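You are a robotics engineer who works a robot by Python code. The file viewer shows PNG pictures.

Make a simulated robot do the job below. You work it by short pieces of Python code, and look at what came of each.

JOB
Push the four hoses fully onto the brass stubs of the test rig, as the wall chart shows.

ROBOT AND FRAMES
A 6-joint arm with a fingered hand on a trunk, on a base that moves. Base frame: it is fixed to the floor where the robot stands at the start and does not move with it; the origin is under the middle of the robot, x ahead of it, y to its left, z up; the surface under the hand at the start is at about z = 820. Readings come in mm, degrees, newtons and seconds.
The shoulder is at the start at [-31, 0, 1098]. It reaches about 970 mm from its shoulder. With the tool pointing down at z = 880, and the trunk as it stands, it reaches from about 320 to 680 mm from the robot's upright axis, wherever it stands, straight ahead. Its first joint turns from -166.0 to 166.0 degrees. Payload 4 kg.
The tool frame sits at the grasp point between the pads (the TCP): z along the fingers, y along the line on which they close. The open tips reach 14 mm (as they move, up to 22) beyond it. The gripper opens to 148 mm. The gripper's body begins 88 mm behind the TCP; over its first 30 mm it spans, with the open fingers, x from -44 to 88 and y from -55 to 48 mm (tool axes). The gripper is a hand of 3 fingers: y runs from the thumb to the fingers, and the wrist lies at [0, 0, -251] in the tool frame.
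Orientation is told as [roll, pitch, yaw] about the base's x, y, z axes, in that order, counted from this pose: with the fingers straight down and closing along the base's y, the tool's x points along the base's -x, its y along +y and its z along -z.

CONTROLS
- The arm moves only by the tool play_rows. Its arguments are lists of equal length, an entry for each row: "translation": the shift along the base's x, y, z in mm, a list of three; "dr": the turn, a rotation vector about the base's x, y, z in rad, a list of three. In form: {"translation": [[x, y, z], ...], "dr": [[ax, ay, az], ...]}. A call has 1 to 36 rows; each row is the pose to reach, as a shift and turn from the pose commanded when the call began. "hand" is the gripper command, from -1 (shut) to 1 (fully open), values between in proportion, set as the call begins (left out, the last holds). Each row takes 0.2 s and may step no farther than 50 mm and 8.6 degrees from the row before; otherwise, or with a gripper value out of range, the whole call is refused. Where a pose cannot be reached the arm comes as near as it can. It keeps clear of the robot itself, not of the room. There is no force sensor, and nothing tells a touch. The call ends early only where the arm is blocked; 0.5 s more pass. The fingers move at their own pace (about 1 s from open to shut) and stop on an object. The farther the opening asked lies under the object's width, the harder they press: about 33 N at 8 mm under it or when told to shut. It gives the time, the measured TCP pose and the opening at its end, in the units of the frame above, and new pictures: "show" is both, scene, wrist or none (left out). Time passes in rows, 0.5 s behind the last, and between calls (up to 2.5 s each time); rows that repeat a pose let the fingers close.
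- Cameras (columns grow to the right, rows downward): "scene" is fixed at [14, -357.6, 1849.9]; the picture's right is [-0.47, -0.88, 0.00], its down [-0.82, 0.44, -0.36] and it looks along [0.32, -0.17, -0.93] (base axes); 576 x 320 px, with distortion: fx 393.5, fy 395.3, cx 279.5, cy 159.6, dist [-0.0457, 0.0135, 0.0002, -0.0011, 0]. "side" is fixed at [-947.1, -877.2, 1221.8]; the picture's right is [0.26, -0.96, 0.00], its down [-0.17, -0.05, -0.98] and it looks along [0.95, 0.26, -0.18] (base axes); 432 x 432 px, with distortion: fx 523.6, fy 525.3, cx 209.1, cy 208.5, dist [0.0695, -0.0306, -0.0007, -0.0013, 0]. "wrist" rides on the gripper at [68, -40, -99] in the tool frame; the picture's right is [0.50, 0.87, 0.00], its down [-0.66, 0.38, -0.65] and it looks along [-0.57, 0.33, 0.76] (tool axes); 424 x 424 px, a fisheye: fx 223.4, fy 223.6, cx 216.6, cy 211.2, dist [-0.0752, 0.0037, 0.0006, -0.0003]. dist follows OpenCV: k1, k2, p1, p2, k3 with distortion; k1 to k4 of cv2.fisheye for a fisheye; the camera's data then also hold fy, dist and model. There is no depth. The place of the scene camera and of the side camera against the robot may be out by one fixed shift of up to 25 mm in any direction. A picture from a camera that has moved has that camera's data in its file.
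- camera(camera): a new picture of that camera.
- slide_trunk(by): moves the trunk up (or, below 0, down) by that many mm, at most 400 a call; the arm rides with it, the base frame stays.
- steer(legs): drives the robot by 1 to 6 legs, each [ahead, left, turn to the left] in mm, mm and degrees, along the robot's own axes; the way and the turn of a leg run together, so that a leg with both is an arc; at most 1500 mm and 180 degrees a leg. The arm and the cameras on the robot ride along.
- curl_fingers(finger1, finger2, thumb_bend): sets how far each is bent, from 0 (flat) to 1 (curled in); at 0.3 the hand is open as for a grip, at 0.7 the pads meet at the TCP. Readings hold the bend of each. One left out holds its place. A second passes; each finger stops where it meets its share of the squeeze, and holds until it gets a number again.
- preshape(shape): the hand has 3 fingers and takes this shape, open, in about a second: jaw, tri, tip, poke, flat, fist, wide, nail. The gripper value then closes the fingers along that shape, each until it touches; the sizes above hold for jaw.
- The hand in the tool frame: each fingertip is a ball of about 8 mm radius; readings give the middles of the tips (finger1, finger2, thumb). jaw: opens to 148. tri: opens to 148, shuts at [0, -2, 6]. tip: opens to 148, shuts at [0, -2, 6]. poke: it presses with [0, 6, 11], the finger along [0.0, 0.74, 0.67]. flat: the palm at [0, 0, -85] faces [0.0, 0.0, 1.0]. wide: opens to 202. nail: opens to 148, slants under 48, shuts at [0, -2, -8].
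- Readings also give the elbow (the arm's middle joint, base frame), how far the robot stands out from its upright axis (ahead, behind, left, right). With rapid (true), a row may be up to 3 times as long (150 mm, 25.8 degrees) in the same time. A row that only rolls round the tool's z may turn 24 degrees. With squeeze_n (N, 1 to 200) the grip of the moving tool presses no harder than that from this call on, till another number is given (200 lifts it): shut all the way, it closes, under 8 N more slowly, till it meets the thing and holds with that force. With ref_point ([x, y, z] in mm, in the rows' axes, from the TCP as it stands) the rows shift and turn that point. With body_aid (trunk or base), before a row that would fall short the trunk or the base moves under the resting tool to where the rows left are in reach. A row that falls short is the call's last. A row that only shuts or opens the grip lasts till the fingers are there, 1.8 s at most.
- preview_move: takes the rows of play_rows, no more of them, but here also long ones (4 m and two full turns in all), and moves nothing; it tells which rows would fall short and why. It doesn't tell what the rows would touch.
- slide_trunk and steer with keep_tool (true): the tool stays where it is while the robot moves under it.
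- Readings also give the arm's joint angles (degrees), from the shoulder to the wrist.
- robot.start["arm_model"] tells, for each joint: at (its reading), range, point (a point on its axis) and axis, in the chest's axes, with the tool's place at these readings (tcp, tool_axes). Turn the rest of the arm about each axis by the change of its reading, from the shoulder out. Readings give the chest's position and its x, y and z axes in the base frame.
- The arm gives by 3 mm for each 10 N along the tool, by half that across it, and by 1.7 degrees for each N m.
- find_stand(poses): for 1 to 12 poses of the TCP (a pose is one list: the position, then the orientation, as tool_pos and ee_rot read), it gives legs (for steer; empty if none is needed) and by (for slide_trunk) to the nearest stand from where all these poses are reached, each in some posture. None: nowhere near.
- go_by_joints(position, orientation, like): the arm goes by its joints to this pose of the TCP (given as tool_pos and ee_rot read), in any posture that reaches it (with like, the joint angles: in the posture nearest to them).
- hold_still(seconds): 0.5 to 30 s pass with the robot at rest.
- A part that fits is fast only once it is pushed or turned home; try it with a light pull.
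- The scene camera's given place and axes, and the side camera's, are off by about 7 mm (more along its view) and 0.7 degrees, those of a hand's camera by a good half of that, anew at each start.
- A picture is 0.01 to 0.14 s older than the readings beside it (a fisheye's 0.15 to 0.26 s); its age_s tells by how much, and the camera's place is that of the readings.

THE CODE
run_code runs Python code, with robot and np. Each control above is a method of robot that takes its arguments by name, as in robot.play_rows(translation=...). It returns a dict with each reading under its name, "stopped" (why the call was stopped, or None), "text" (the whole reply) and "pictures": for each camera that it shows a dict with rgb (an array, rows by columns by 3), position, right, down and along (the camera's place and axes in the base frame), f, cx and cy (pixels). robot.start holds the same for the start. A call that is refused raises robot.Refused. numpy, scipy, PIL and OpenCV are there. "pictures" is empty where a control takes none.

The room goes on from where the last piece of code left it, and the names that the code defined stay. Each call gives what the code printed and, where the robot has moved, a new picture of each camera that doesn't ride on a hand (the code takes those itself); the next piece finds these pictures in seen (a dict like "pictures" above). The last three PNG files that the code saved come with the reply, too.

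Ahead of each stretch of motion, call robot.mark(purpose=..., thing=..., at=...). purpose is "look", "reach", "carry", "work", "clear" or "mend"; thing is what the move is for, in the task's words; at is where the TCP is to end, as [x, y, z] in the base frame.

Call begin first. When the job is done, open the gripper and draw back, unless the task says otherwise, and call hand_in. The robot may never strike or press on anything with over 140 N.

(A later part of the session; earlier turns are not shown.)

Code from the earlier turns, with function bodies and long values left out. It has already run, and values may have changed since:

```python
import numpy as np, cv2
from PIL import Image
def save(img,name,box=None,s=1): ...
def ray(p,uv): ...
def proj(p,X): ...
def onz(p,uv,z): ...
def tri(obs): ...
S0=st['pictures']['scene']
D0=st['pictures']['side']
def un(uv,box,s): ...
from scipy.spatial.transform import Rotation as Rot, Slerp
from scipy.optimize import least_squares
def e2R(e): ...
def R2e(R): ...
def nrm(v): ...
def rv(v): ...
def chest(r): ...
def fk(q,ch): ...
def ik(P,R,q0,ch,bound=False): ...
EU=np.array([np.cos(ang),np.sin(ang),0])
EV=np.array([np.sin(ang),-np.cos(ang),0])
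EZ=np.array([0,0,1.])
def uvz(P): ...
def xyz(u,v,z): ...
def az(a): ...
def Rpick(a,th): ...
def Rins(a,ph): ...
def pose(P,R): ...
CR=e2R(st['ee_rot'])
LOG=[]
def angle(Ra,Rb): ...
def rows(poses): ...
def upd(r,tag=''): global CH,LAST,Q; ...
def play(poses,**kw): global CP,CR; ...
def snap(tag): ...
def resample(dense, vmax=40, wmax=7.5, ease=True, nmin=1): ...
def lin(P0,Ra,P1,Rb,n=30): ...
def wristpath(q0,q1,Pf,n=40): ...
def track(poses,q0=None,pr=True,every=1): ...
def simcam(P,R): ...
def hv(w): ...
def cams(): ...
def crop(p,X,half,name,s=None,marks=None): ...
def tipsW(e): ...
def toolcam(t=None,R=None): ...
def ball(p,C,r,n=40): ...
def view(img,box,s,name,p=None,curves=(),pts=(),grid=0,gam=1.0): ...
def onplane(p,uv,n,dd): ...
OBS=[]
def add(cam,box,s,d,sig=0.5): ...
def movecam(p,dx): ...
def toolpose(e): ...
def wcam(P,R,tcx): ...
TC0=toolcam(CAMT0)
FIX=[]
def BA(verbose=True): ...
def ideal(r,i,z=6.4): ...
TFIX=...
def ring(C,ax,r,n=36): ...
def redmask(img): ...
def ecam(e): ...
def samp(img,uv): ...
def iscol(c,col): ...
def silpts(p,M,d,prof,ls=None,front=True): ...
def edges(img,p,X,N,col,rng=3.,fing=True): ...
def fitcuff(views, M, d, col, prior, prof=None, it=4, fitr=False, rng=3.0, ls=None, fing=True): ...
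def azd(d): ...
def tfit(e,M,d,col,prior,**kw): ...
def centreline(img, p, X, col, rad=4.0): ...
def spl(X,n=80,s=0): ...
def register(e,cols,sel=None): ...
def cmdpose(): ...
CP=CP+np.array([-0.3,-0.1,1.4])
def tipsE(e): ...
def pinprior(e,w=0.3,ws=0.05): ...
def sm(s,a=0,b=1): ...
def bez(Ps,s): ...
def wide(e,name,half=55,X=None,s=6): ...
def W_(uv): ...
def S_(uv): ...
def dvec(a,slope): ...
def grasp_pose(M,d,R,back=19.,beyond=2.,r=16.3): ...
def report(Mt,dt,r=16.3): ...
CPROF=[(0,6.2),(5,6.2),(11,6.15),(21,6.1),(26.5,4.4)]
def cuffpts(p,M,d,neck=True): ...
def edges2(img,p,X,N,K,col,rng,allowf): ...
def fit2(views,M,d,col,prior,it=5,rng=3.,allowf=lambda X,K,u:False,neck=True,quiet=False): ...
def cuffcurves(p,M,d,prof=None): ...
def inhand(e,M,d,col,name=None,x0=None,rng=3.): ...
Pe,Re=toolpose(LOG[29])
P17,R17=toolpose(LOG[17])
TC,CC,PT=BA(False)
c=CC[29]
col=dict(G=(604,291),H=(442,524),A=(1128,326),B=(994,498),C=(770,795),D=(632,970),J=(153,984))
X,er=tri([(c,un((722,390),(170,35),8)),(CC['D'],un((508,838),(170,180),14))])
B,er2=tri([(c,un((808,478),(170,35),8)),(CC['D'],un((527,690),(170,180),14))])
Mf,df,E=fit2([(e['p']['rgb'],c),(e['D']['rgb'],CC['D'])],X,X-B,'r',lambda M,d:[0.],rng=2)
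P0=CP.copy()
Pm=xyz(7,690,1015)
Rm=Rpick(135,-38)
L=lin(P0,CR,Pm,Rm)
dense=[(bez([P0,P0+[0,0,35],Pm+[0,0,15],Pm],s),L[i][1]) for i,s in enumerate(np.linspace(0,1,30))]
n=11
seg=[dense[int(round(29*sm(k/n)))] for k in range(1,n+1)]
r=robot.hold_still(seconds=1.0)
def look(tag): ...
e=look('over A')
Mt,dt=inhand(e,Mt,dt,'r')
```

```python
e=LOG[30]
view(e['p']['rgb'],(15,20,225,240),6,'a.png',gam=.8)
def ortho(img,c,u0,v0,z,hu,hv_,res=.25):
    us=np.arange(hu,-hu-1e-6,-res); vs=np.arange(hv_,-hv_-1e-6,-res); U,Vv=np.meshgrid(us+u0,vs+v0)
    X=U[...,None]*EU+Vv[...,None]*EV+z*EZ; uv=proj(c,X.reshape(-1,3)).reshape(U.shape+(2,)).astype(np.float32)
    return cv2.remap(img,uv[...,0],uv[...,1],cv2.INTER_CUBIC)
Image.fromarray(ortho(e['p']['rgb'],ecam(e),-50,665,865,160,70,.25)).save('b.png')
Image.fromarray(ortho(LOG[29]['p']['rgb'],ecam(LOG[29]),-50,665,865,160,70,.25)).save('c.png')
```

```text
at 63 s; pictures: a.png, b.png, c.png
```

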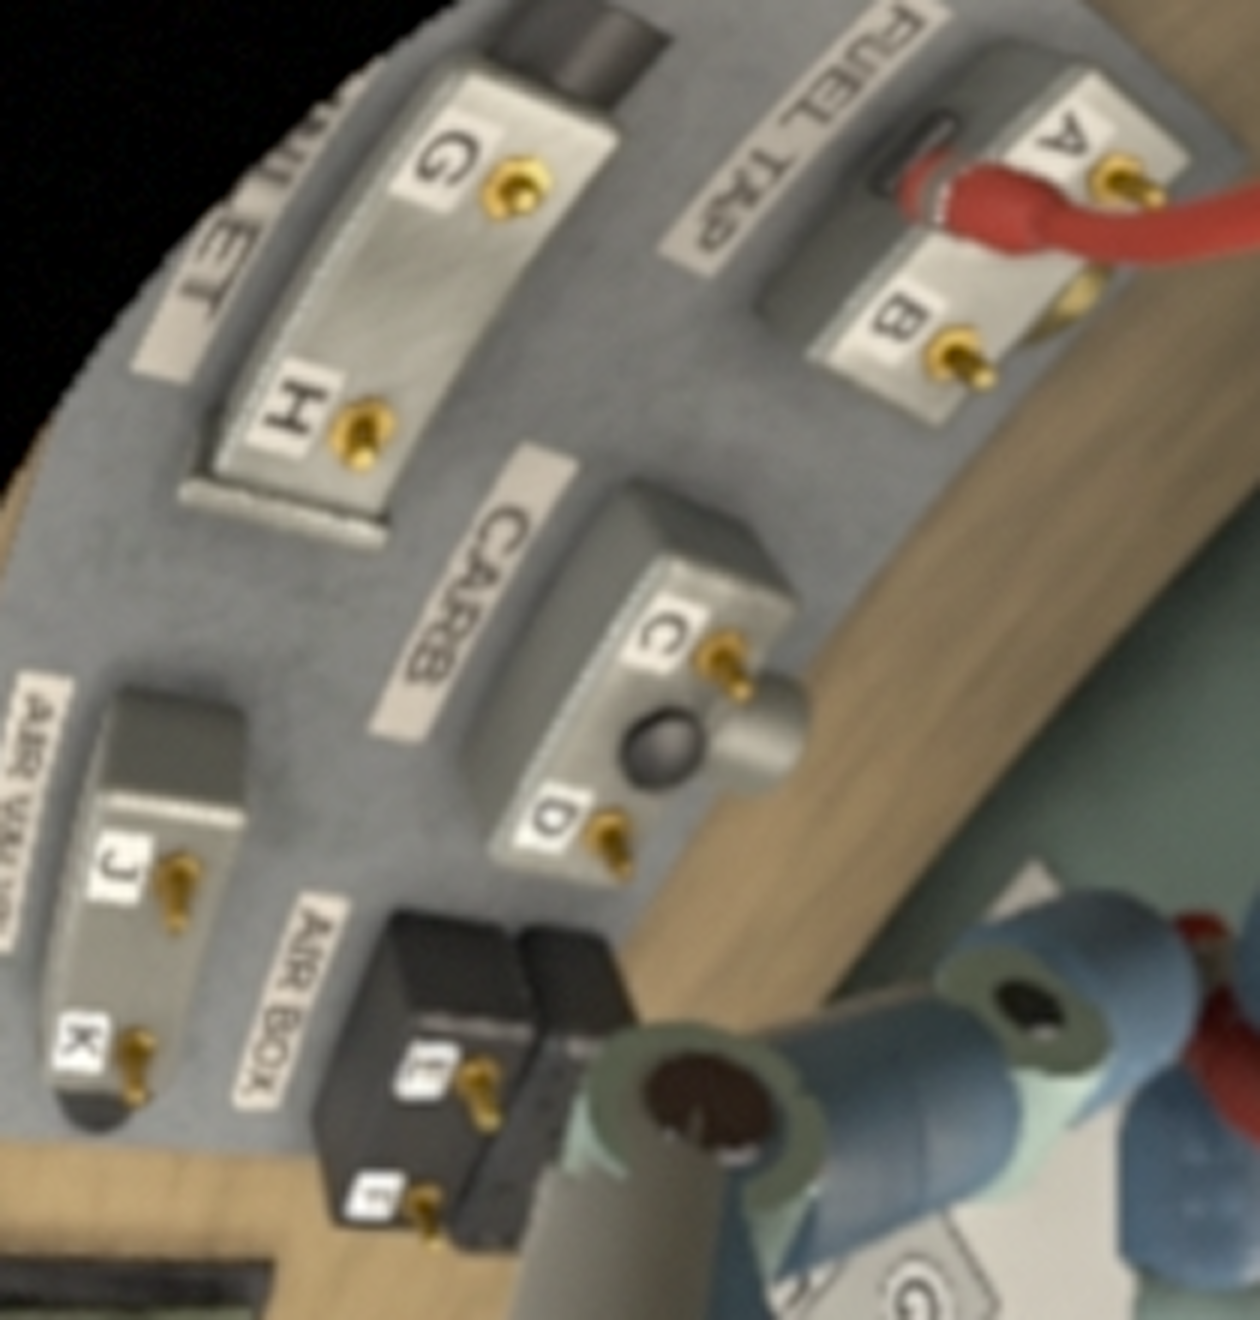

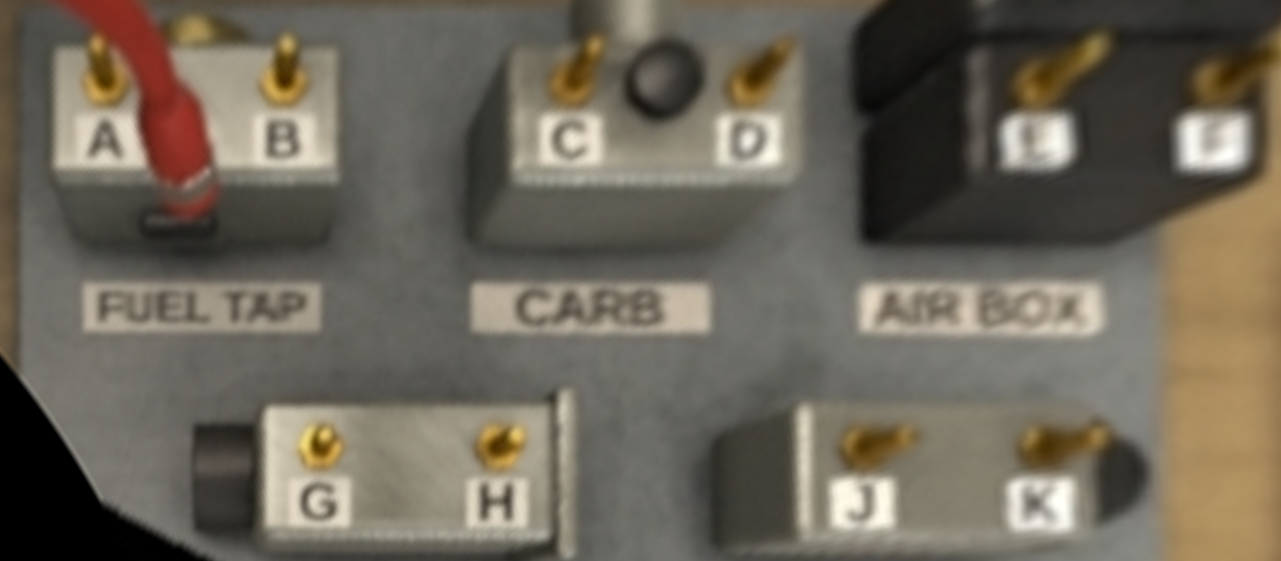

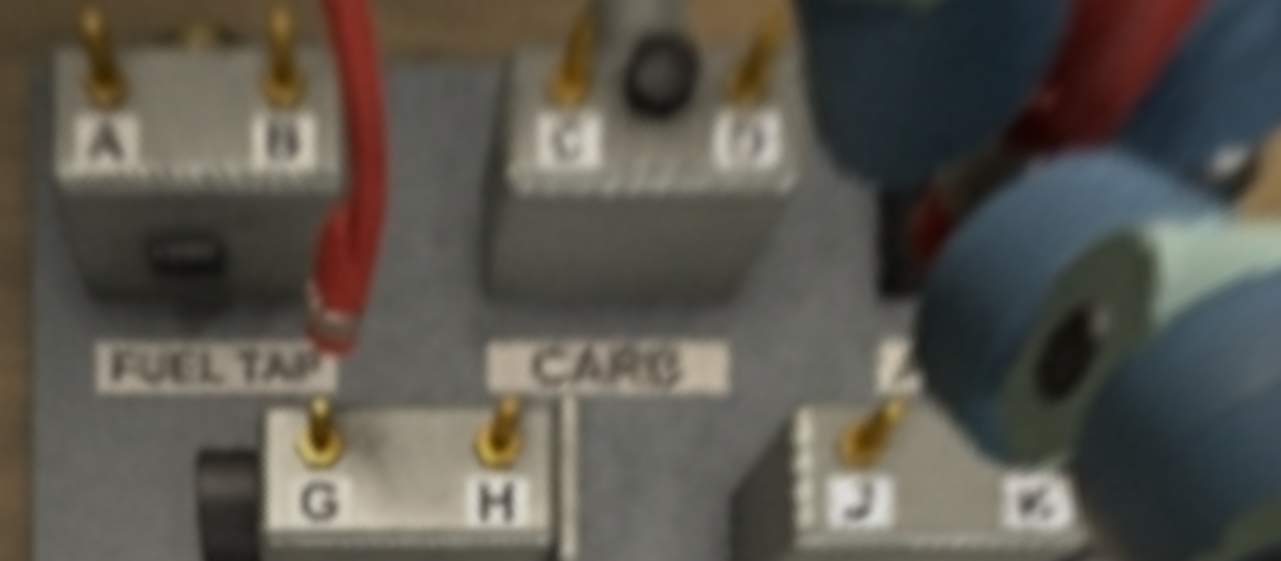

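```python
e30=LOG[30]; c30=ecam(e30)
def ob(px,py): return 110-px*.25,735-py*.25
LM={}
for k,(px,py) in dict(A=(105,141),B=(283,141),C=(571,140),D=(749,139),E=(1037,141),F=(1214,141),G=(319,502),H=(496,502),J=(863,503),K=(1041,503)).items():
    u0,v0=ob(px,py); LM['t'+k]=dict(u=u0,v=v0,z=865,hu=9.5,hv=7.5)
for k,(px,py) in dict(l1=(140,308),l2=(262,308),l3=(530,308),l4=(655,308),l5=(915,308),l6=(1045,308)).items():
    X=onz(c30,proj(c30,xyz(*ob(px,py),865)),825); u0,v0,_=uvz(X); LM[k]=dict(u=u0,v=v0,z=825,hu=20,hv=10)
def gray(im): return im.astype(np.float32).mean(2)
for k,m in LM.items():
    m['ref']=gray(ortho(e30['p']['rgb'],c30,m['u'],m['v'],m['z'],m['hu'],m['hv']))
    OBS.append((30,k,proj(c30,xyz(m['u'],m['v'],m['z'])),.25)); PT[k]=xyz(m['u'],m['v'],m['z'])
LM['tA']['ref']=gray(ortho(LOG[29]['p']['rgb'],ecam(LOG[29]),LM['tA']['u']-.4,LM['tA']['v'],865,9.5,7.5))
def match(img,c,thr=.8,sr=5.):
    out={}
    for k,m in LM.items():
        u0,v0,z=uvz(PT[k]); uv=proj(c,PT[k])
        if np.hypot(uv[0]-216,uv[1]-211)>225 or uv.min()<8 or uv.max()>416: continue
        g=gray(ortho(img,c,u0,v0,z,m['hu']+sr,m['hv']+sr))
        s=cv2.matchTemplate(cv2.GaussianBlur(g,(0,0),2),cv2.GaussianBlur(m['ref'],(0,0),1.5),cv2.TM_CCOEFF_NORMED); j,i=np.unravel_index(np.argmax(s),s.shape)
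        if s[j,i]<thr or min(i,j)==0 or i==s.shape[1]-1 or j==s.shape[0]-1: continue
        pk=lambda a,b,c_:(a-c_)/(2*(a-2*b+c_))
        ii=i+pk(*s[j,i-1:i+2]); jj=j+pk(*s[j-1:j+2,i])
        out[k]=(proj(c,xyz(u0+sr-ii*.25,v0+sr-jj*.25,z)),float(s[j,i]))
    return out
mm=match(LOG[29]['p']['rgb'],ecam(LOG[29])); print({k:round(v[1],2) for k,v in mm.items()})
for k,(uv,s) in mm.items(): OBS.append((29,k,uv,.3))
add(30,(15,20),6,dict(A=(1158,196),B=(981,377),C=(742,686),D=(623,868),E=(491,1120),F=(436,1240),G=(524,200),H=(362,456),J=(177,922),K=(135,1098)),.4)
add(30,(15,20),6,dict(cA=(1120,180),cB=(953,355),cC=(724,658),cD=(607,836),cE=(479,1079),cG=(515,189),cH=(364,430),cJ=(178,879),cK=(135,1052)),.4)
add(29,(170,35),8,{'c'+k:v for k,v in col.items()},.4)
for k in 'ABCDEGHJK': PT['c'+k]=PT[k]-[0,0,14]
def BA(verbose=False):
    names=sorted({o[1] for o in OBS}); ws=sorted({o[0] for o in OBS if not isinstance(o[0],str)})
    TP={i:toolpose(LOG[i]) for i in ws}; ni={k:j for j,k in enumerate(names)}
    G={}
    for c,k,uv,sg in OBS: G.setdefault(c,[]).append((ni[k],uv[0],uv[1],sg))
    G={c:np.array(v) for c,v in G.items()}
    def cams_(x):
        tcx=movecam(TC0,x[:6]); C={'S':movecam(S0,x[6:12]),'D':movecam(D0,x[12:18])}
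        for j,i in enumerate(ws):
            d=x[18+6*j:24+6*j]; C[i]=wcam(TP[i][0]+d[:3],rv(np.radians(d[3:]))@TP[i][1],tcx)
        return tcx,C
    n0=18+6*len(ws); x0=np.r_[np.zeros(n0),np.array([PT[k] for k in names]).ravel()]
    grps=[(list('ABCDEFGHJK'),.1),([k for k in names if k[0] in 'rgby' and len(k)==2],.6),(['pl1','pl2','pl3','pl4']+[k for k in names if k[0]=='l'],.2),([k for k in names if k[0]=='t'],.1),([k for k in names if k[0]=='c'],.1)]
    cs=[k for k in names if k[0]=='c']
    def f(x):
        tcx,C=cams_(x); X=x[n0:].reshape(-1,3); r=[]
        for c,g in G.items(): r.append(((proj(C[c],X[g[:,0].astype(int)])-g[:,1:3])/g[:,3:]).ravel())
        for c,Xw,uv,sg in FIX: r.append((proj(C[c],Xw)-uv)/sg)
        for Xt,uv,sg in TFIX: r.append((proj(tcx,Xt)-uv)/np.array(sg))
        r+=[x[:3]/3,x[3:6]/.4,x[6:9]/14,x[9:12]/.6,x[12:15]/14,x[15:18]/.6,(x[18:n0].reshape(-1,6)/[.8,.8,.8,.12,.12,.12]).ravel()]
        for grp,sg in grps: z=X[[ni[k] for k in grp],2]; r.append((z-z.mean())/sg)
        r.append(((X[[ni[k] for k in cs]]-X[[ni[k[1]] for k in cs]])[:,:2]/.1).ravel())
        return np.concatenate(r)
    s=least_squares(f,x0,loss='soft_l1',f_scale=1.5,x_scale='jac',max_nfev=40); tcx,C=cams_(s.x); X=dict(zip(names,s.x[n0:].reshape(-1,3)))
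    print('cost %.0f n %d'%(s.cost,len(s.fun)),'wrist',np.round(s.x[:6],2).tolist(),'scene',s.x[6:12],'side',s.x[12:18])
    if verbose: print({i:np.round(s.x[18+6*j:24+6*j],1).tolist() for j,i in enumerate(ws)})
    return tcx,C,X
TC,CC,PT=BA(True)
for k in list('ABCDEFGHJK')+['cA','cC','tA','tC','l1','pl1']: print(k,uvz(PT[k]),end=' | ')
def locate(e,quiet=False,thr=.8):
    P,R=toolpose(e); x=np.zeros(6)
    cam=lambda x:wcam(P+x[:3],rv(np.radians(x[3:]))@R,TC)
    for it in range(2):
        mm=match(e['p']['rgb'],cam(x),thr)
        if not mm: break
        X=np.array([PT[k] for k in mm]); U=np.array([v[0] for v in mm.values()])
        s=least_squares(lambda x:np.r_[((proj(cam(x),X)-U)/.3).ravel(),x[:3]/1.2,x[3:]/.12],x,loss='soft_l1'); x=s.x
    e['P'],e['R'],e['cam'],e['mm']=P+x[:3],rv(np.radians(x[3:]))@R,cam(x),mm
    if not quiet: print('locate',list(mm),'shift',np.round(x,2).tolist(),'res',np.round(np.abs(proj(cam(x),X)-U).max(),2) if mm else None,'vs cmd',uvz(e['P']-e['CP']))
    return e['cam']
print(); c=locate(e30); e=e30
X,er=tri([(c,un((930,185),(15,20),6)),(CC['D'],un((1062-770,500),(177,156),7))]); B,er2=tri([(c,un((1055,220),(15,20),6)),(CC['D'],un((1066-770,428),(177,156),7))])
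print('free',uvz(X),er,uvz(B),er2)
Mf,df,E=fit2([(e['p']['rgb'],c),(e['D']['rgb'],CC['D'])],X,X-B,'r',lambda M,d:[0.],rng=2); print(uvz(Mf),uvz(df)*10,'to A',uvz(PT['A']-Mf))
```

```text
{'tA': 1.0, 'tB': 0.85, 'tC': 0.88, 'tD': 0.81, 'tG': 0.85, 'tH': 0.91, 'tJ': 0.95, 'tK': 0.83, 'l1': 0.93, 'l2': 0.82, 'l3': 0.96, 'l4': 0.96}
cost 80 n 425 wrist [1.29, -3.03, -3.69, -0.31, -0.14, -0.45] scene [  7.8  -8.5 -12.3   0.4   0.5   0.2] side [ -1.1   0.7 -14.9  -0.2  -0.1  -0.1]
{0: [0.0, 0.4, 0.4, 0.1, -0.1, -0.0], 1: [-0.7, -0.1, 1.2, -0.1, 0.0, 0.1], 2: [-0.1, -1.0, -0.2, -0.0, 0.0, -0.0], 24: [0.4, -0.1, 0.1, -0.0, -0.0, 0.0], 27: [0.3, -0.0, 0.0, -0.0, -0.0, 0.0], 29: [0.3, 0.9, 0.1, 0.0, 0.0, -0.0], 30: [-0.5, 1.1, -0.7, 0.0, -0.0, 0.0]}
A [ 83.9 710.2 881.7] | B [ 39.7 709.9 881.7] | C [-30.5 710.4 881.7] | D [-74.  709.6 881.7] | E [-145.   710.4  881.7] | F [-188.1  710.3  881.7] | G [ 30.9 620.8 881.7] | H [-12.5 620.9 881.7] | J [-102.1  620.5  881.7] | K [-146.1  620.8  881.7] | cA [ 83.9 710.2 869. ] | cC [-30.5 710.4 869. ] | tA [ 83.7 696.5 867.6] | tC [-31.  696.6 867.6] | l1 [ 79.9 671.  826. ] | pl1 [116.6 564.7 826. ] | 
locate ['tA', 'tB', 'tC', 'tD', 'tE', 'tF', 'tG', 'tH', 'tJ', 'tK', 'l1', 'l2', 'l3', 'l4', 'l5', 'l6'] shift [-0.41, 1.19, -0.85, -0.0, 0.01, 0.04] res 0.65 vs cmd [-0.2 -0.4  0.9]
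free [ 60.3 663.8 906.9] [array([0.8, 0.8]), array([-0.3,  0.2])] [ 64.2 666.5 934.3] [array([1. , 0.9]), array([-0.3,  0.2])]
fit2: [{'sil': 26, 'neck': 6, 'mouth': 11, 'b1': 8, 'b2': 15}, {'sil': 28, 'neck': 6, 'mouth': 6, 'b1': 8, 'b2': 15}] rms 0.41
[ 60.5 664.2 907.3] [-1.4 -1.1 -9.8] to A [ 23.4  46.1 -25.6]
at 63 s; pictures: none, as the robot has not moved
```

```python
def glide(D,n,R=None,**kw):
    R=CR if R is None else R; v=Rot.from_matrix(R@CR.T).as_rotvec()
    return play([(CP+np.array(D)*sm(k/n),rv(v*sm(k/n))@CR) for k in range(1,n+1)],**kw)
D=PT['A']+[0,0,8]-Mf
r=glide(D,7); Mf=Mf+D
r=robot.hold_still(seconds=0.8); upd(r)
e=look('free over A'); c=locate(e)
def sidefix(e,keys):
    # side camera re-aimed on the stubs that it sees: returns a corrected camera
    return CC['D']
Mf,df,E=fit2([(e['p']['rgb'],c),(e['D']['rgb'],CC['D'])],Mf,df,'r',lambda M,d:[0.],rng=3); print(uvz(Mf),uvz(df)*10,'to A',uvz(PT['A']-Mf))
def stubcurves(p,k):
    T=PT[k]; s=nrm(np.cross(EZ,T-p['position']))
    return [(ring(T,EZ,3),3),(ring(T-[0,0,12.7],EZ,5.5),3)]+[(np.array([T+sg*s*3,T+sg*s*3-[0,0,12.7]]),3) for sg in (1,-1)]
def pair(e,X,curvef,name,hw=36,hs=16,gam=.8):
    ims=[]
    for img,p,h in ((e['p']['rgb'],e['cam'],hw),(e['D']['rgb'],CC['D'],hs)):
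        u=proj(p,X); x0=int(np.clip(round(u[0])-h,0,img.shape[1]-2*h)); y0=int(np.clip(round(u[1])-h,0,img.shape[0]-2*h)); s=576//(2*h)
        a=view(img,(x0,y0,x0+2*h,y0+2*h),s,None,p,curvef(p),gam=gam); b=view(img,(x0,y0,x0+2*h,y0+2*h),s,None,gam=gam)
        ims.append(cv2.resize(np.vstack([a,b]),(576,1152))); print('box',(x0,y0),'s',576/(2*h))
    Image.fromarray(np.hstack(ims)).save(name)
pair(e,PT['A']+[0,0,8],lambda p:cuffcurves(p,Mf,df)+stubcurves(p,'A')+stubcurves(p,'B'),'a.png')
```

```text
t=64.8 stop=None pos=[ 406.2 -616.   997.5] err=[-0.  -1.4  0.1] rot_err=[ 0.1  0.1 -0.2] q=[ 58.5  39.3   0.   77.3  35.1  24.6 -38.2] w=4.2 bend=[0.67, 0.67, 0.68] tips=[[11.3, 2.8, 7.6], [-10.7, 4.7, 9.2], [0.3, -12.5, 5.0]] chest=[-60.2, -1.1, 1103.8]
t=65.9 stop=None pos=[ 406.  -616.   997.6] err=[-0.2 -1.4  0.2] rot_err=[-0.1 -0.1 -0.2] q=[ 58.5  39.3   0.   77.3  35.3  24.6 -38.3] w=4.2 bend=[0.67, 0.67, 0.68] tips=[[11.3, 2.8, 7.6], [-10.7, 4.7, 9.2], [0.3, -12.5, 5.0]] chest=[-60.2, -1.1, 1103.8]
snap 31 free over A cam in tool [ 67.8 -40.9 -99. ]
locate ['tB', 'tC', 'tD', 'tE', 'tF', 'l1', 'l2', 'l3', 'l4', 'l5', 'l6'] shift [-0.51, 1.68, -0.76, -0.0, -0.08, -0.04] res 0.38 vs cmd [-0.6 -0.7 -1. ]
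fit2: [{'sil': 32, 'neck': 6, 'mouth': 15, 'b1': 0, 'b2': 12}, {'sil': 26, 'neck': 6, 'mouth': 0, 'b1': 0, 'b2': 15}] rms 0.46
[ 86.2 710.2 886.2] [-0.4  2.2 -9.7] to A [-2.3 -0.  -4.5]
box (136, 16) s 8.0
box (215, 215) s 18.0
at 67 s; pictures: scene, side, a.png
```

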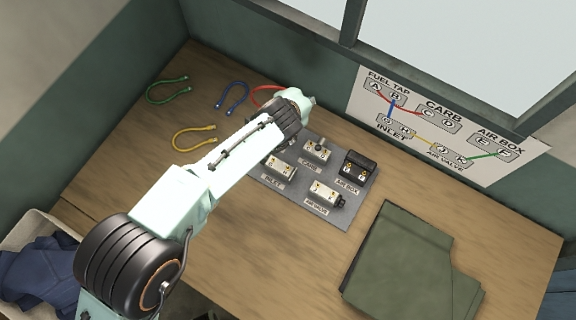

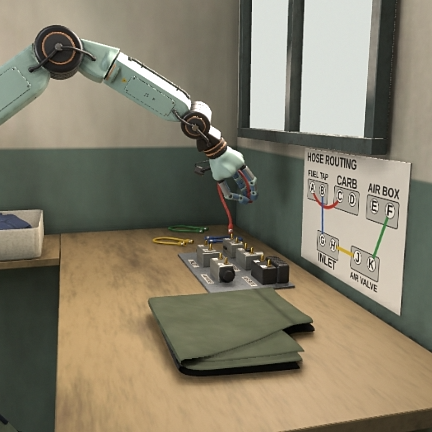

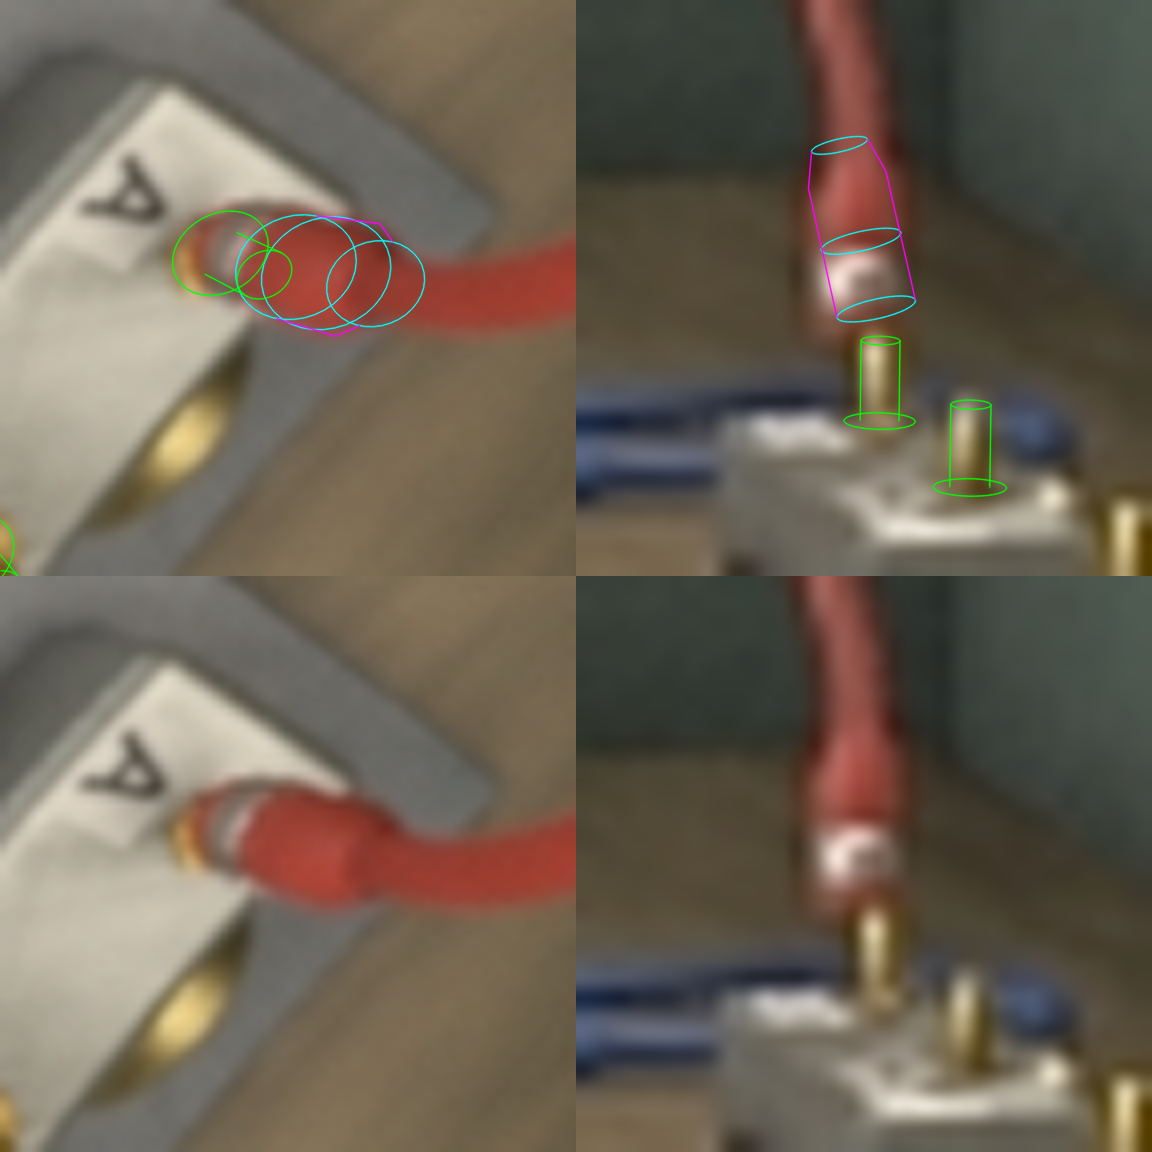

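```python
e=look('free over A 2'); c=locate(e)
X,er=tri([(c,un((243,248),(136,16),8)),(CC['D'],un((852-576,330),(215,215),18))]); print(uvz(X),er)
Mf,df,E=fit2([(e['p']['rgb'],c),(e['D']['rgb'],CC['D'])],X,xyz(-.14,-.1,-.98),'r',lambda M,d:[0.],rng=2); print(uvz(Mf),uvz(df)*10,'to A',uvz(PT['A']-Mf))
pair(e,PT['A']+[0,0,8],lambda p:cuffcurves(p,Mf,df)+stubcurves(p,'A')+stubcurves(p,'B'),'a.png')
Mt,dt=inhand(e,Mt,dt,'r')
```

```text
snap 32 free over A 2 cam in tool [ 67.8 -40.9 -99. ]
locate ['tB', 'tC', 'tD', 'tE', 'tF', 'l1', 'l2', 'l3', 'l4', 'l5', 'l6'] shift [-0.53, 1.66, -0.76, -0.0, -0.08, -0.04] res 0.38 vs cmd [-0.7 -0.7 -1. ]
[ 84.8 705.6 883.2] [array([0.3, 0.3]), array([-0.1,  0. ])]
fit2: [{'sil': 26, 'neck': 6, 'mouth': 5, 'b1': 4, 'b2': 15}, {'sil': 27, 'neck': 6, 'mouth': 2, 'b1': 1, 'b2': 15}] rms 0.30
[ 84.1 705.3 884.4] [-2.  -1.1 -9.7] to A [-0.2  5.  -2.7]
box (136, 16) s 8.0
box (215, 215) s 18.0
fit2: [{'sil': 10, 'neck': 6, 'mouth': 5, 'b1': 3, 'b2': 2}] rms 0.17
mouth [-1.88, -4.73, 21.84] phi 28.6 side -7.7 back 16.0 beyond 1.0 | thumb back 11.3 dist 14.9
at 67 s; pictures: a.png
```

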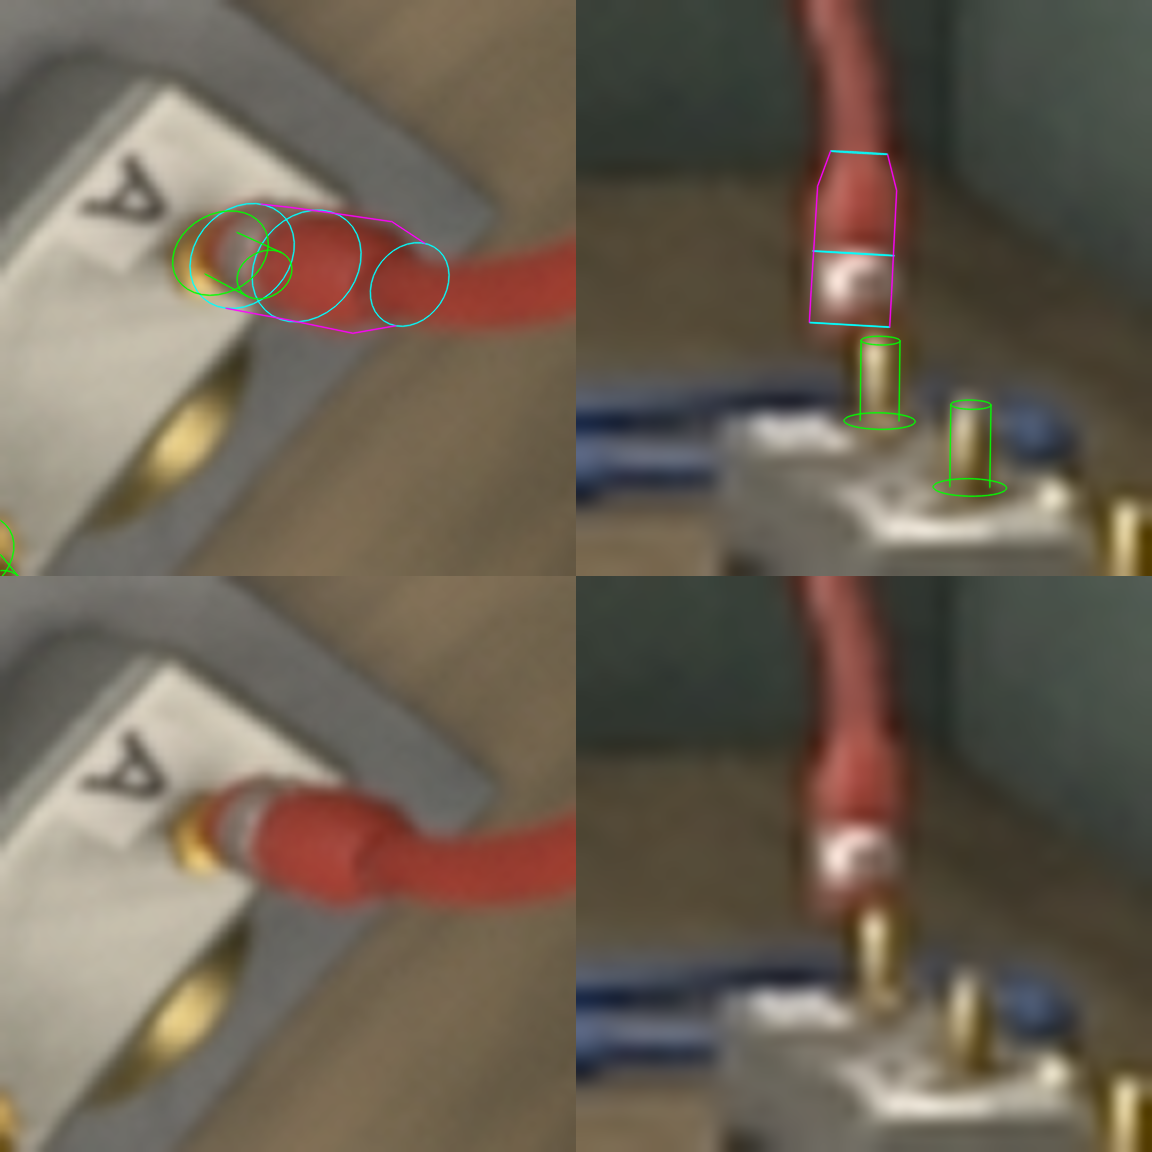

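```python
D=xyz(-0.2,4.7,1.5)
r=play([(CP+xyz(0,.5,2.5),CR),(CP+xyz(0,2.5,3),CR),(CP+xyz(-.2,4.3,2.5),CR),(CP+D,CR),(CP+D,CR)]); Mf=Mf+D
e=look('free over A 3'); c=locate(e)
Mf,df,E=fit2([(e['p']['rgb'],c),(e['D']['rgb'],CC['D'])],Mf-[0,0,1],df,'r',lambda M,d:[0.],rng=2); print(uvz(Mf),uvz(df)*10,'to A',uvz(PT['A']-Mf))
pair(e,PT['A']+[0,0,8],lambda p:cuffcurves(p,Mf,df)+stubcurves(p,'A')+stubcurves(p,'B'),'a.png')
Mt,dt=inhand(e,Mt,dt,'r','b.png')
```

```text
t=67.8 stop=None pos=[ 409.9 -619.1  998.1] err=[ 1.4 -0.4 -0.8] rot_err=[-0.1 -0.1 -0.2] q=[ 58.5  40.    0.   75.7  34.   25.3 -36.9] w=4.2 bend=[0.67, 0.67, 0.68] tips=[[11.3, 2.8, 7.6], [-10.7, 4.7, 9.2], [0.3, -12.5, 5.0]] chest=[-60.2, -1.1, 1103.7]
snap 33 free over A 3 cam in tool [ 67.7 -40.2 -99.5]
locate ['tA', 'tB', 'tC', 'tD', 'tE', 'tF', 'l1', 'l2', 'l3', 'l4', 'l5', 'l6'] shift [-0.64, 1.63, -0.23, -0.03, -0.05, 0.01] res 0.85 vs cmd [ 0.5 -0.5 -0.9]
fit2: [{'sil': 27, 'neck': 6, 'mouth': 7, 'b1': 4, 'b2': 15}, {'sil': 26, 'neck': 6, 'mouth': 0, 'b1': 6, 'b2': 15}] rms 0.28
[ 86.9 710.1 885.1] [-1.4 -1.  -9.9] to A [-3.   0.2 -3.4]
box (131, 13) s 8.0
box (215, 215) s 18.0
fit2: [{'sil': 11, 'neck': 6, 'mouth': 5, 'b1': 3, 'b2': 1}] rms 0.21
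mouth [-1.87, -4.57, 21.94] phi 27.7 side -7.6 back 16.0 beyond 1.1 | thumb back 11.5 dist 14.9
at 68 s; pictures: scene, side, a.png, b.png
```

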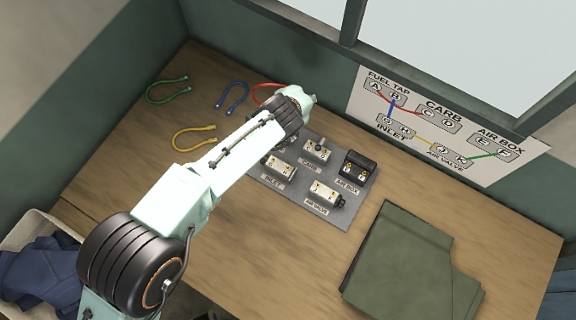

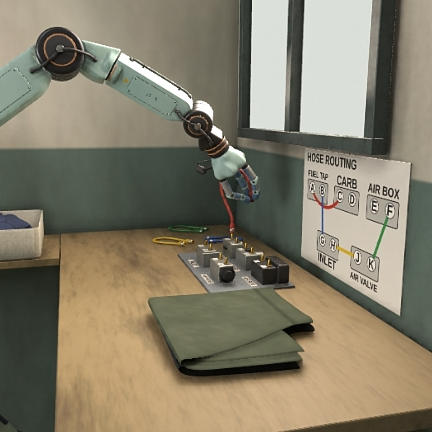

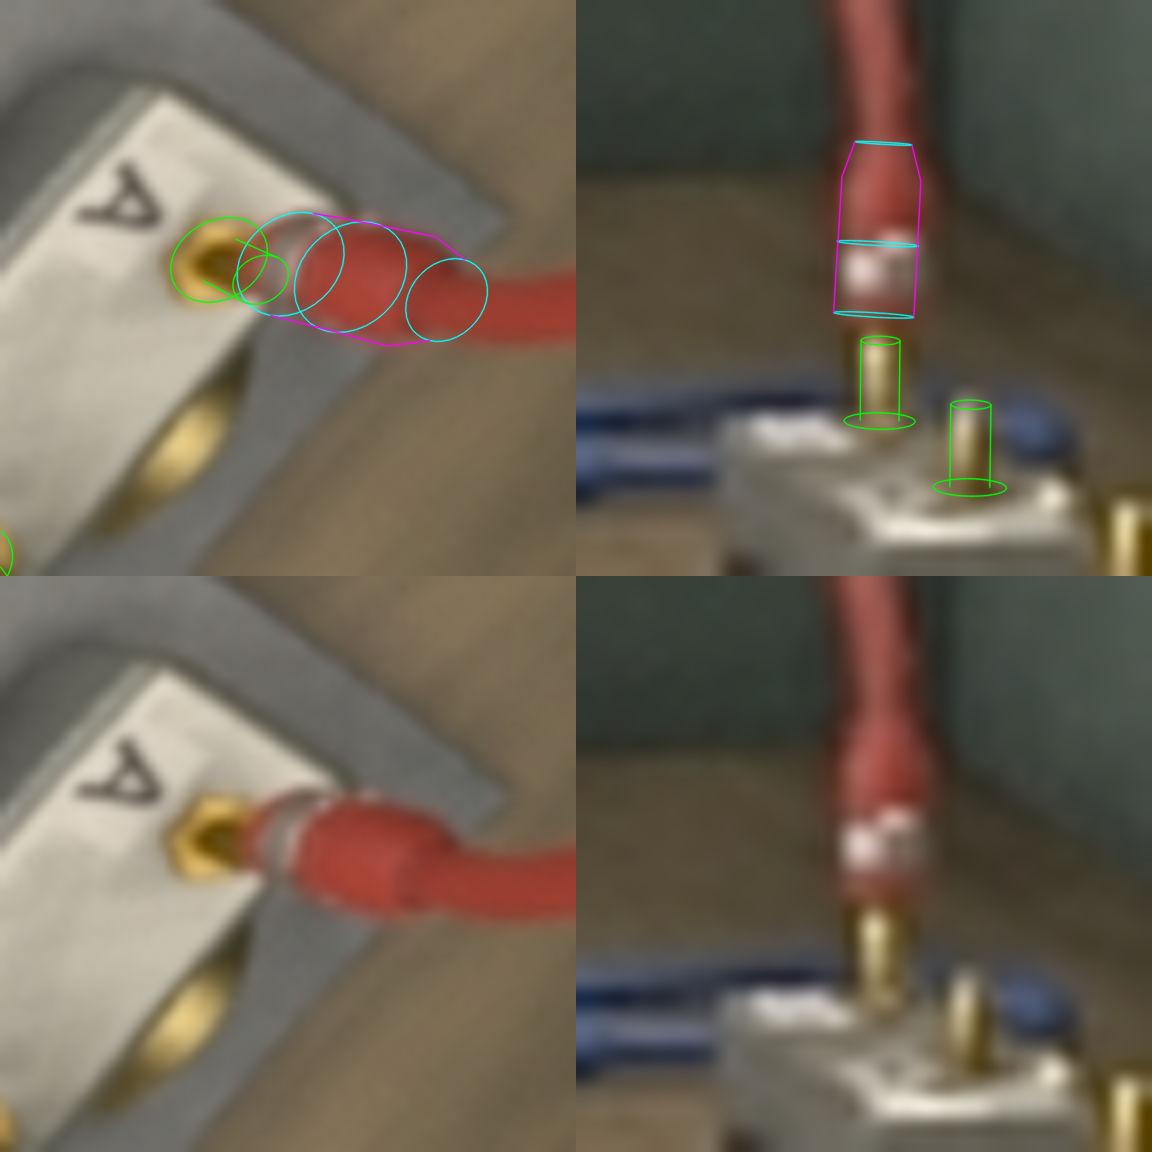

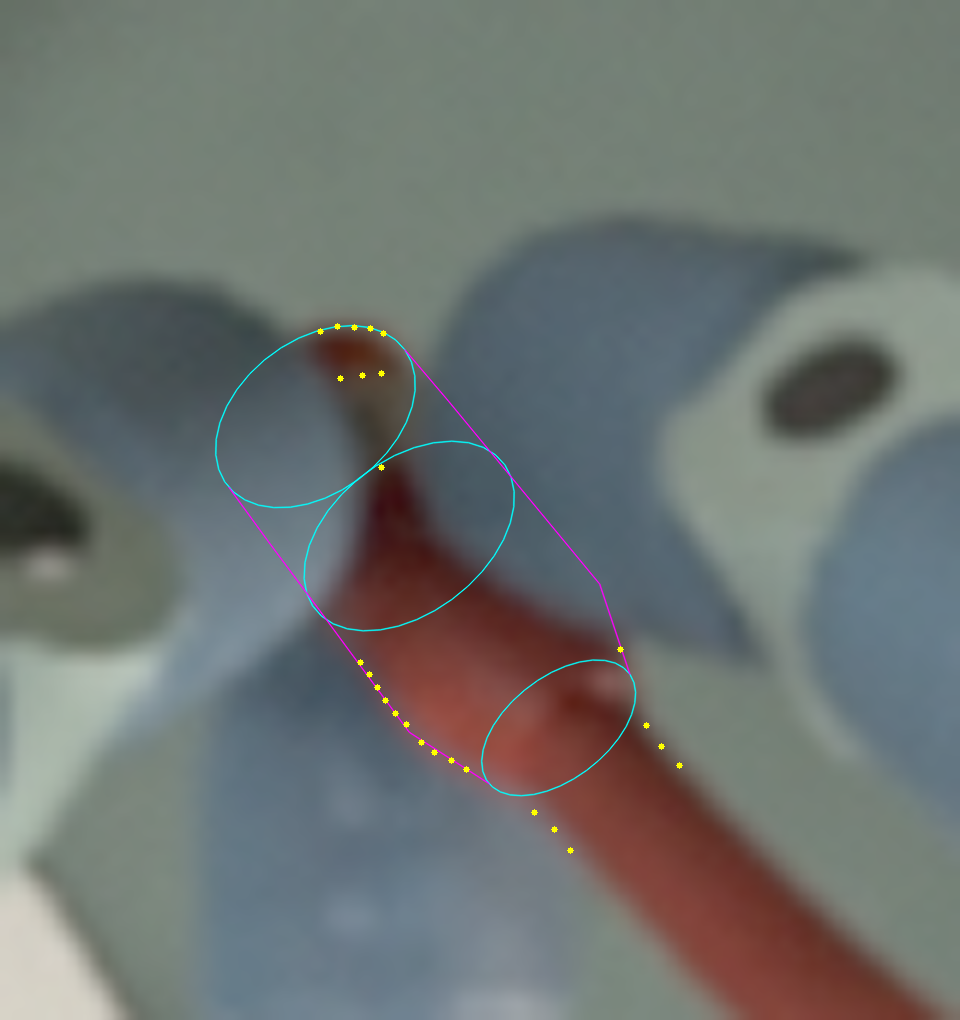

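```python
r=play([(CP+xyz(u,0,z),CR) for u,z in ((-1.3,0),(-2.6,0),(-2.6,-1.5),(-2.6,-5),(-2.6,-10),(-2.6,-16))])
e=look('free on A'); c=locate(e)
best=None
for dz in (0,-4,-8,-12):
    M_,d_,E=fit2([(e['p']['rgb'],c),(e['D']['rgb'],CC['D'])],PT['A']+[0,0,dz],df,'r',lambda M,d:[0.],rng=2); print(uvz(M_),uvz(d_)*10,'to A',uvz(PT['A']-M_))
pair(e,PT['A']+[0,0,4],lambda p:stubcurves(p,'A')+stubcurves(p,'B'),'a.png')
```

```text
t=69.8 stop=None pos=[ 407.1 -619.9  981.2] err=[ 0.9  0.1 -1.7] rot_err=[-0.1 -0.1 -0.2] q=[ 58.5  40.9   0.   76.8  36.7  23.7 -39.8] w=4.2 bend=[0.67, 0.67, 0.68] tips=[[11.3, 2.8, 7.6], [-10.7, 4.7, 9.2], [0.3, -12.5, 5.0]] chest=[-60.2, -1.1, 1103.8]
snap 34 free on A cam in tool [  68.   -39.3 -101.6]
locate ['tA', 'tB', 'tC', 'tD', 'tE', 'tF', 'l1', 'l2', 'l3', 'l4', 'l5', 'l6'] shift [-0.84, 1.55, -0.32, -0.02, -0.08, -0.02] res 0.85 vs cmd [ 0.6 -1.7 -0.7]
fit2: [{'sil': 26, 'neck': 6, 'mouth': 7, 'b1': 6, 'b2': 15}, {'sil': 27, 'neck': 6, 'mouth': 2, 'b1': 0, 'b2': 15}] rms 0.26
[ 86.9 713.  883.3] [-1.6 -0.5 -9.9] to A [-3.  -2.7 -1.6]
fit2: [{'sil': 19, 'neck': 6, 'mouth': 0, 'b1': 0, 'b2': 7}, {'sil': 14, 'neck': 4, 'mouth': 0, 'b1': 0, 'b2': 10}] rms 0.54
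[ 79.9 701.6 883.5] [-4.  -4.7 -7.8] to A [ 4.   8.6 -1.8]
fit2: [{'sil': 19, 'neck': 6, 'mouth': 0, 'b1': 0, 'b2': 7}, {'sil': 15, 'neck': 4, 'mouth': 0, 'b1': 0, 'b2': 10}] rms 0.53
[ 80.9 703.7 882.1] [-3.6 -3.7 -8.6] to A [ 3.   6.5 -0.4]
fit2: [{'sil': 14, 'neck': 4, 'mouth': 8, 'b1': 0, 'b2': 8}, {'sil': 4, 'neck': 3, 'mouth': 0, 'b1': 0, 'b2': 8}] rms 0.45
[ 88.4 718.5 871.2] [ 0.7  4.2 -9.1] to A [-4.5 -8.3 10.5]
box (140, 15) s 8.0
box (215, 216) s 18.0
at 70 s; pictures: scene, side, a.png
```

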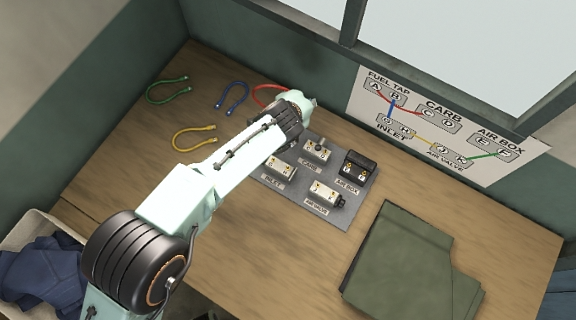

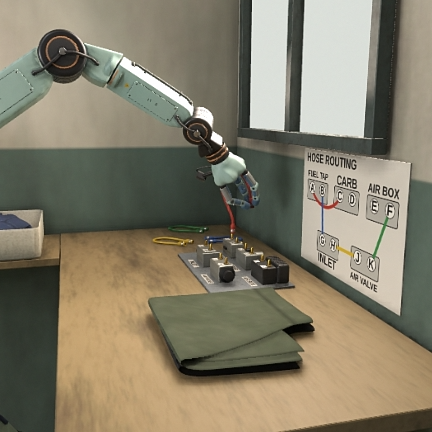

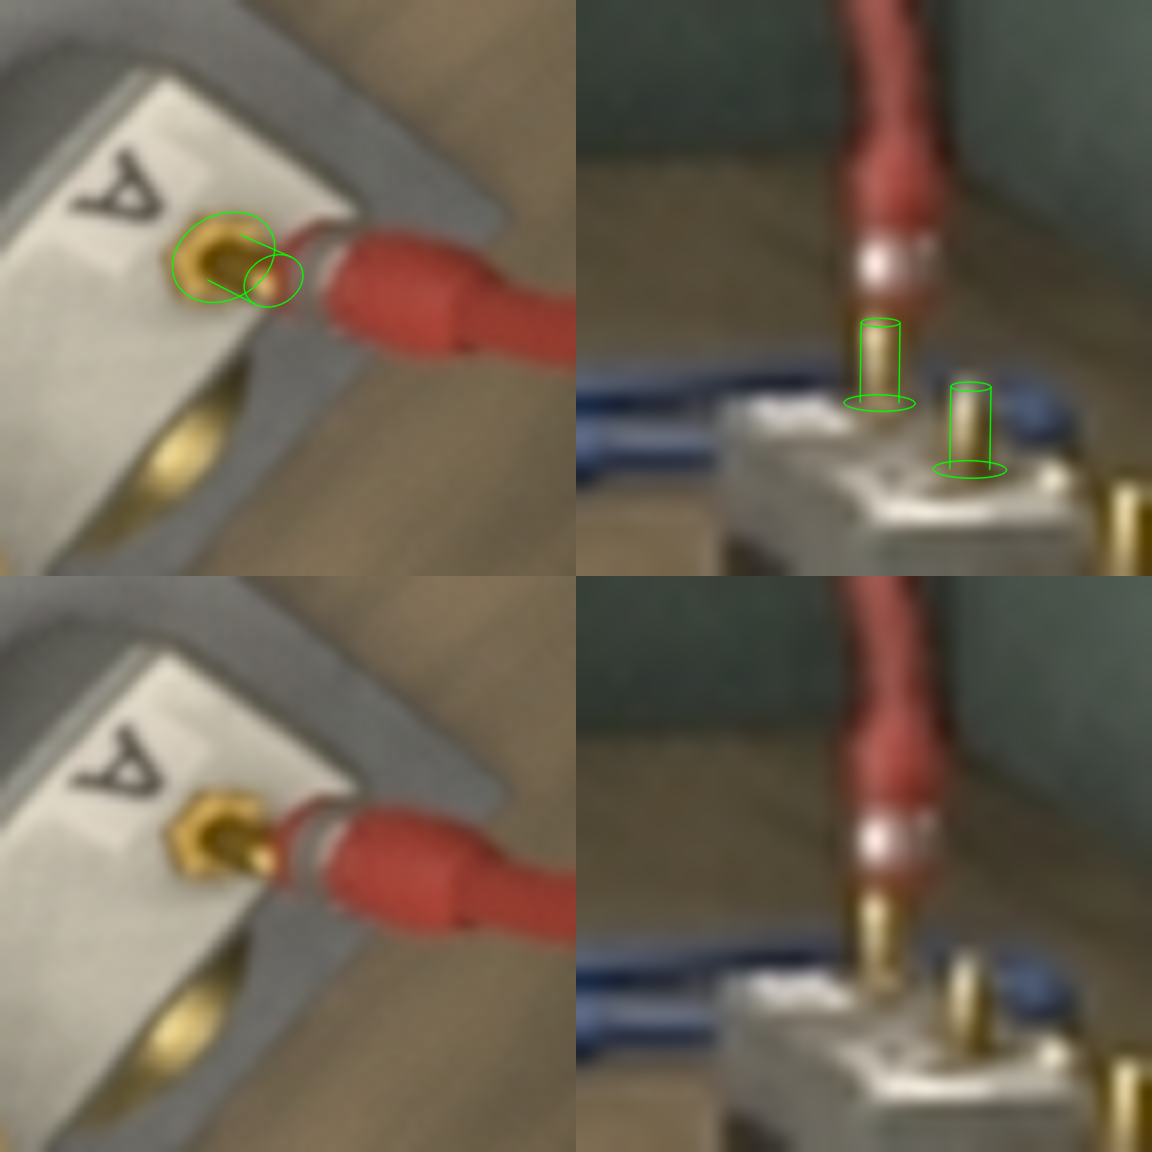

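```python
r=glide(xyz(-7,-6.5,7),4)
e=look('free on A 2'); c=locate(e)
M_,d_,E=fit2([(e['p']['rgb'],c),(e['D']['rgb'],CC['D'])],PT['A']+xyz(1.5,1.3,1),df,'r',lambda M,d:[0.],rng=2.5); print(uvz(M_),uvz(d_)*10,'to A',uvz(PT['A']-M_))
pair(e,PT['A']+[0,0,4],lambda p:cuffcurves(p,M_,d_)+stubcurves(p,'A')+stubcurves(p,'B'),'a.png')
```

```text
t=70.9 stop=None pos=[ 396.2 -618.5  989.6] err=[-0.7 -0.4 -0.3] rot_err=[-0.1 -0.1 -0.2] q=[ 59.3  39.5   0.   78.4  37.9  24.  -41.7] w=4.2 bend=[0.67, 0.67, 0.68] tips=[[11.3, 2.8, 7.6], [-10.7, 4.7, 9.2], [0.3, -12.5, 5.0]] chest=[-60.2, -1.1, 1103.8]
snap 35 free on A 2 cam in tool [ 69.8 -38.8 -99. ]
locate ['tA', 'tB', 'tC', 'tD', 'tE', 'tF', 'l1', 'l2', 'l3', 'l4', 'l5', 'l6'] shift [-0.55, 1.5, -0.89, -0.04, -0.06, -0.0] res 0.71 vs cmd [ 0.3 -1.2 -0.9]
fit2: [{'sil': 26, 'neck': 6, 'mouth': 8, 'b1': 6, 'b2': 15}, {'sil': 27, 'neck': 6, 'mouth': 6, 'b1': 0, 'b2': 15}] rms 0.31
[ 87.1 713.  883.2] [-1.  -0.4 -9.9] to A [-3.2 -2.8 -1.5]
box (147, 10) s 8.0
box (215, 216) s 18.0
at 71 s; pictures: scene, side, a.png
```

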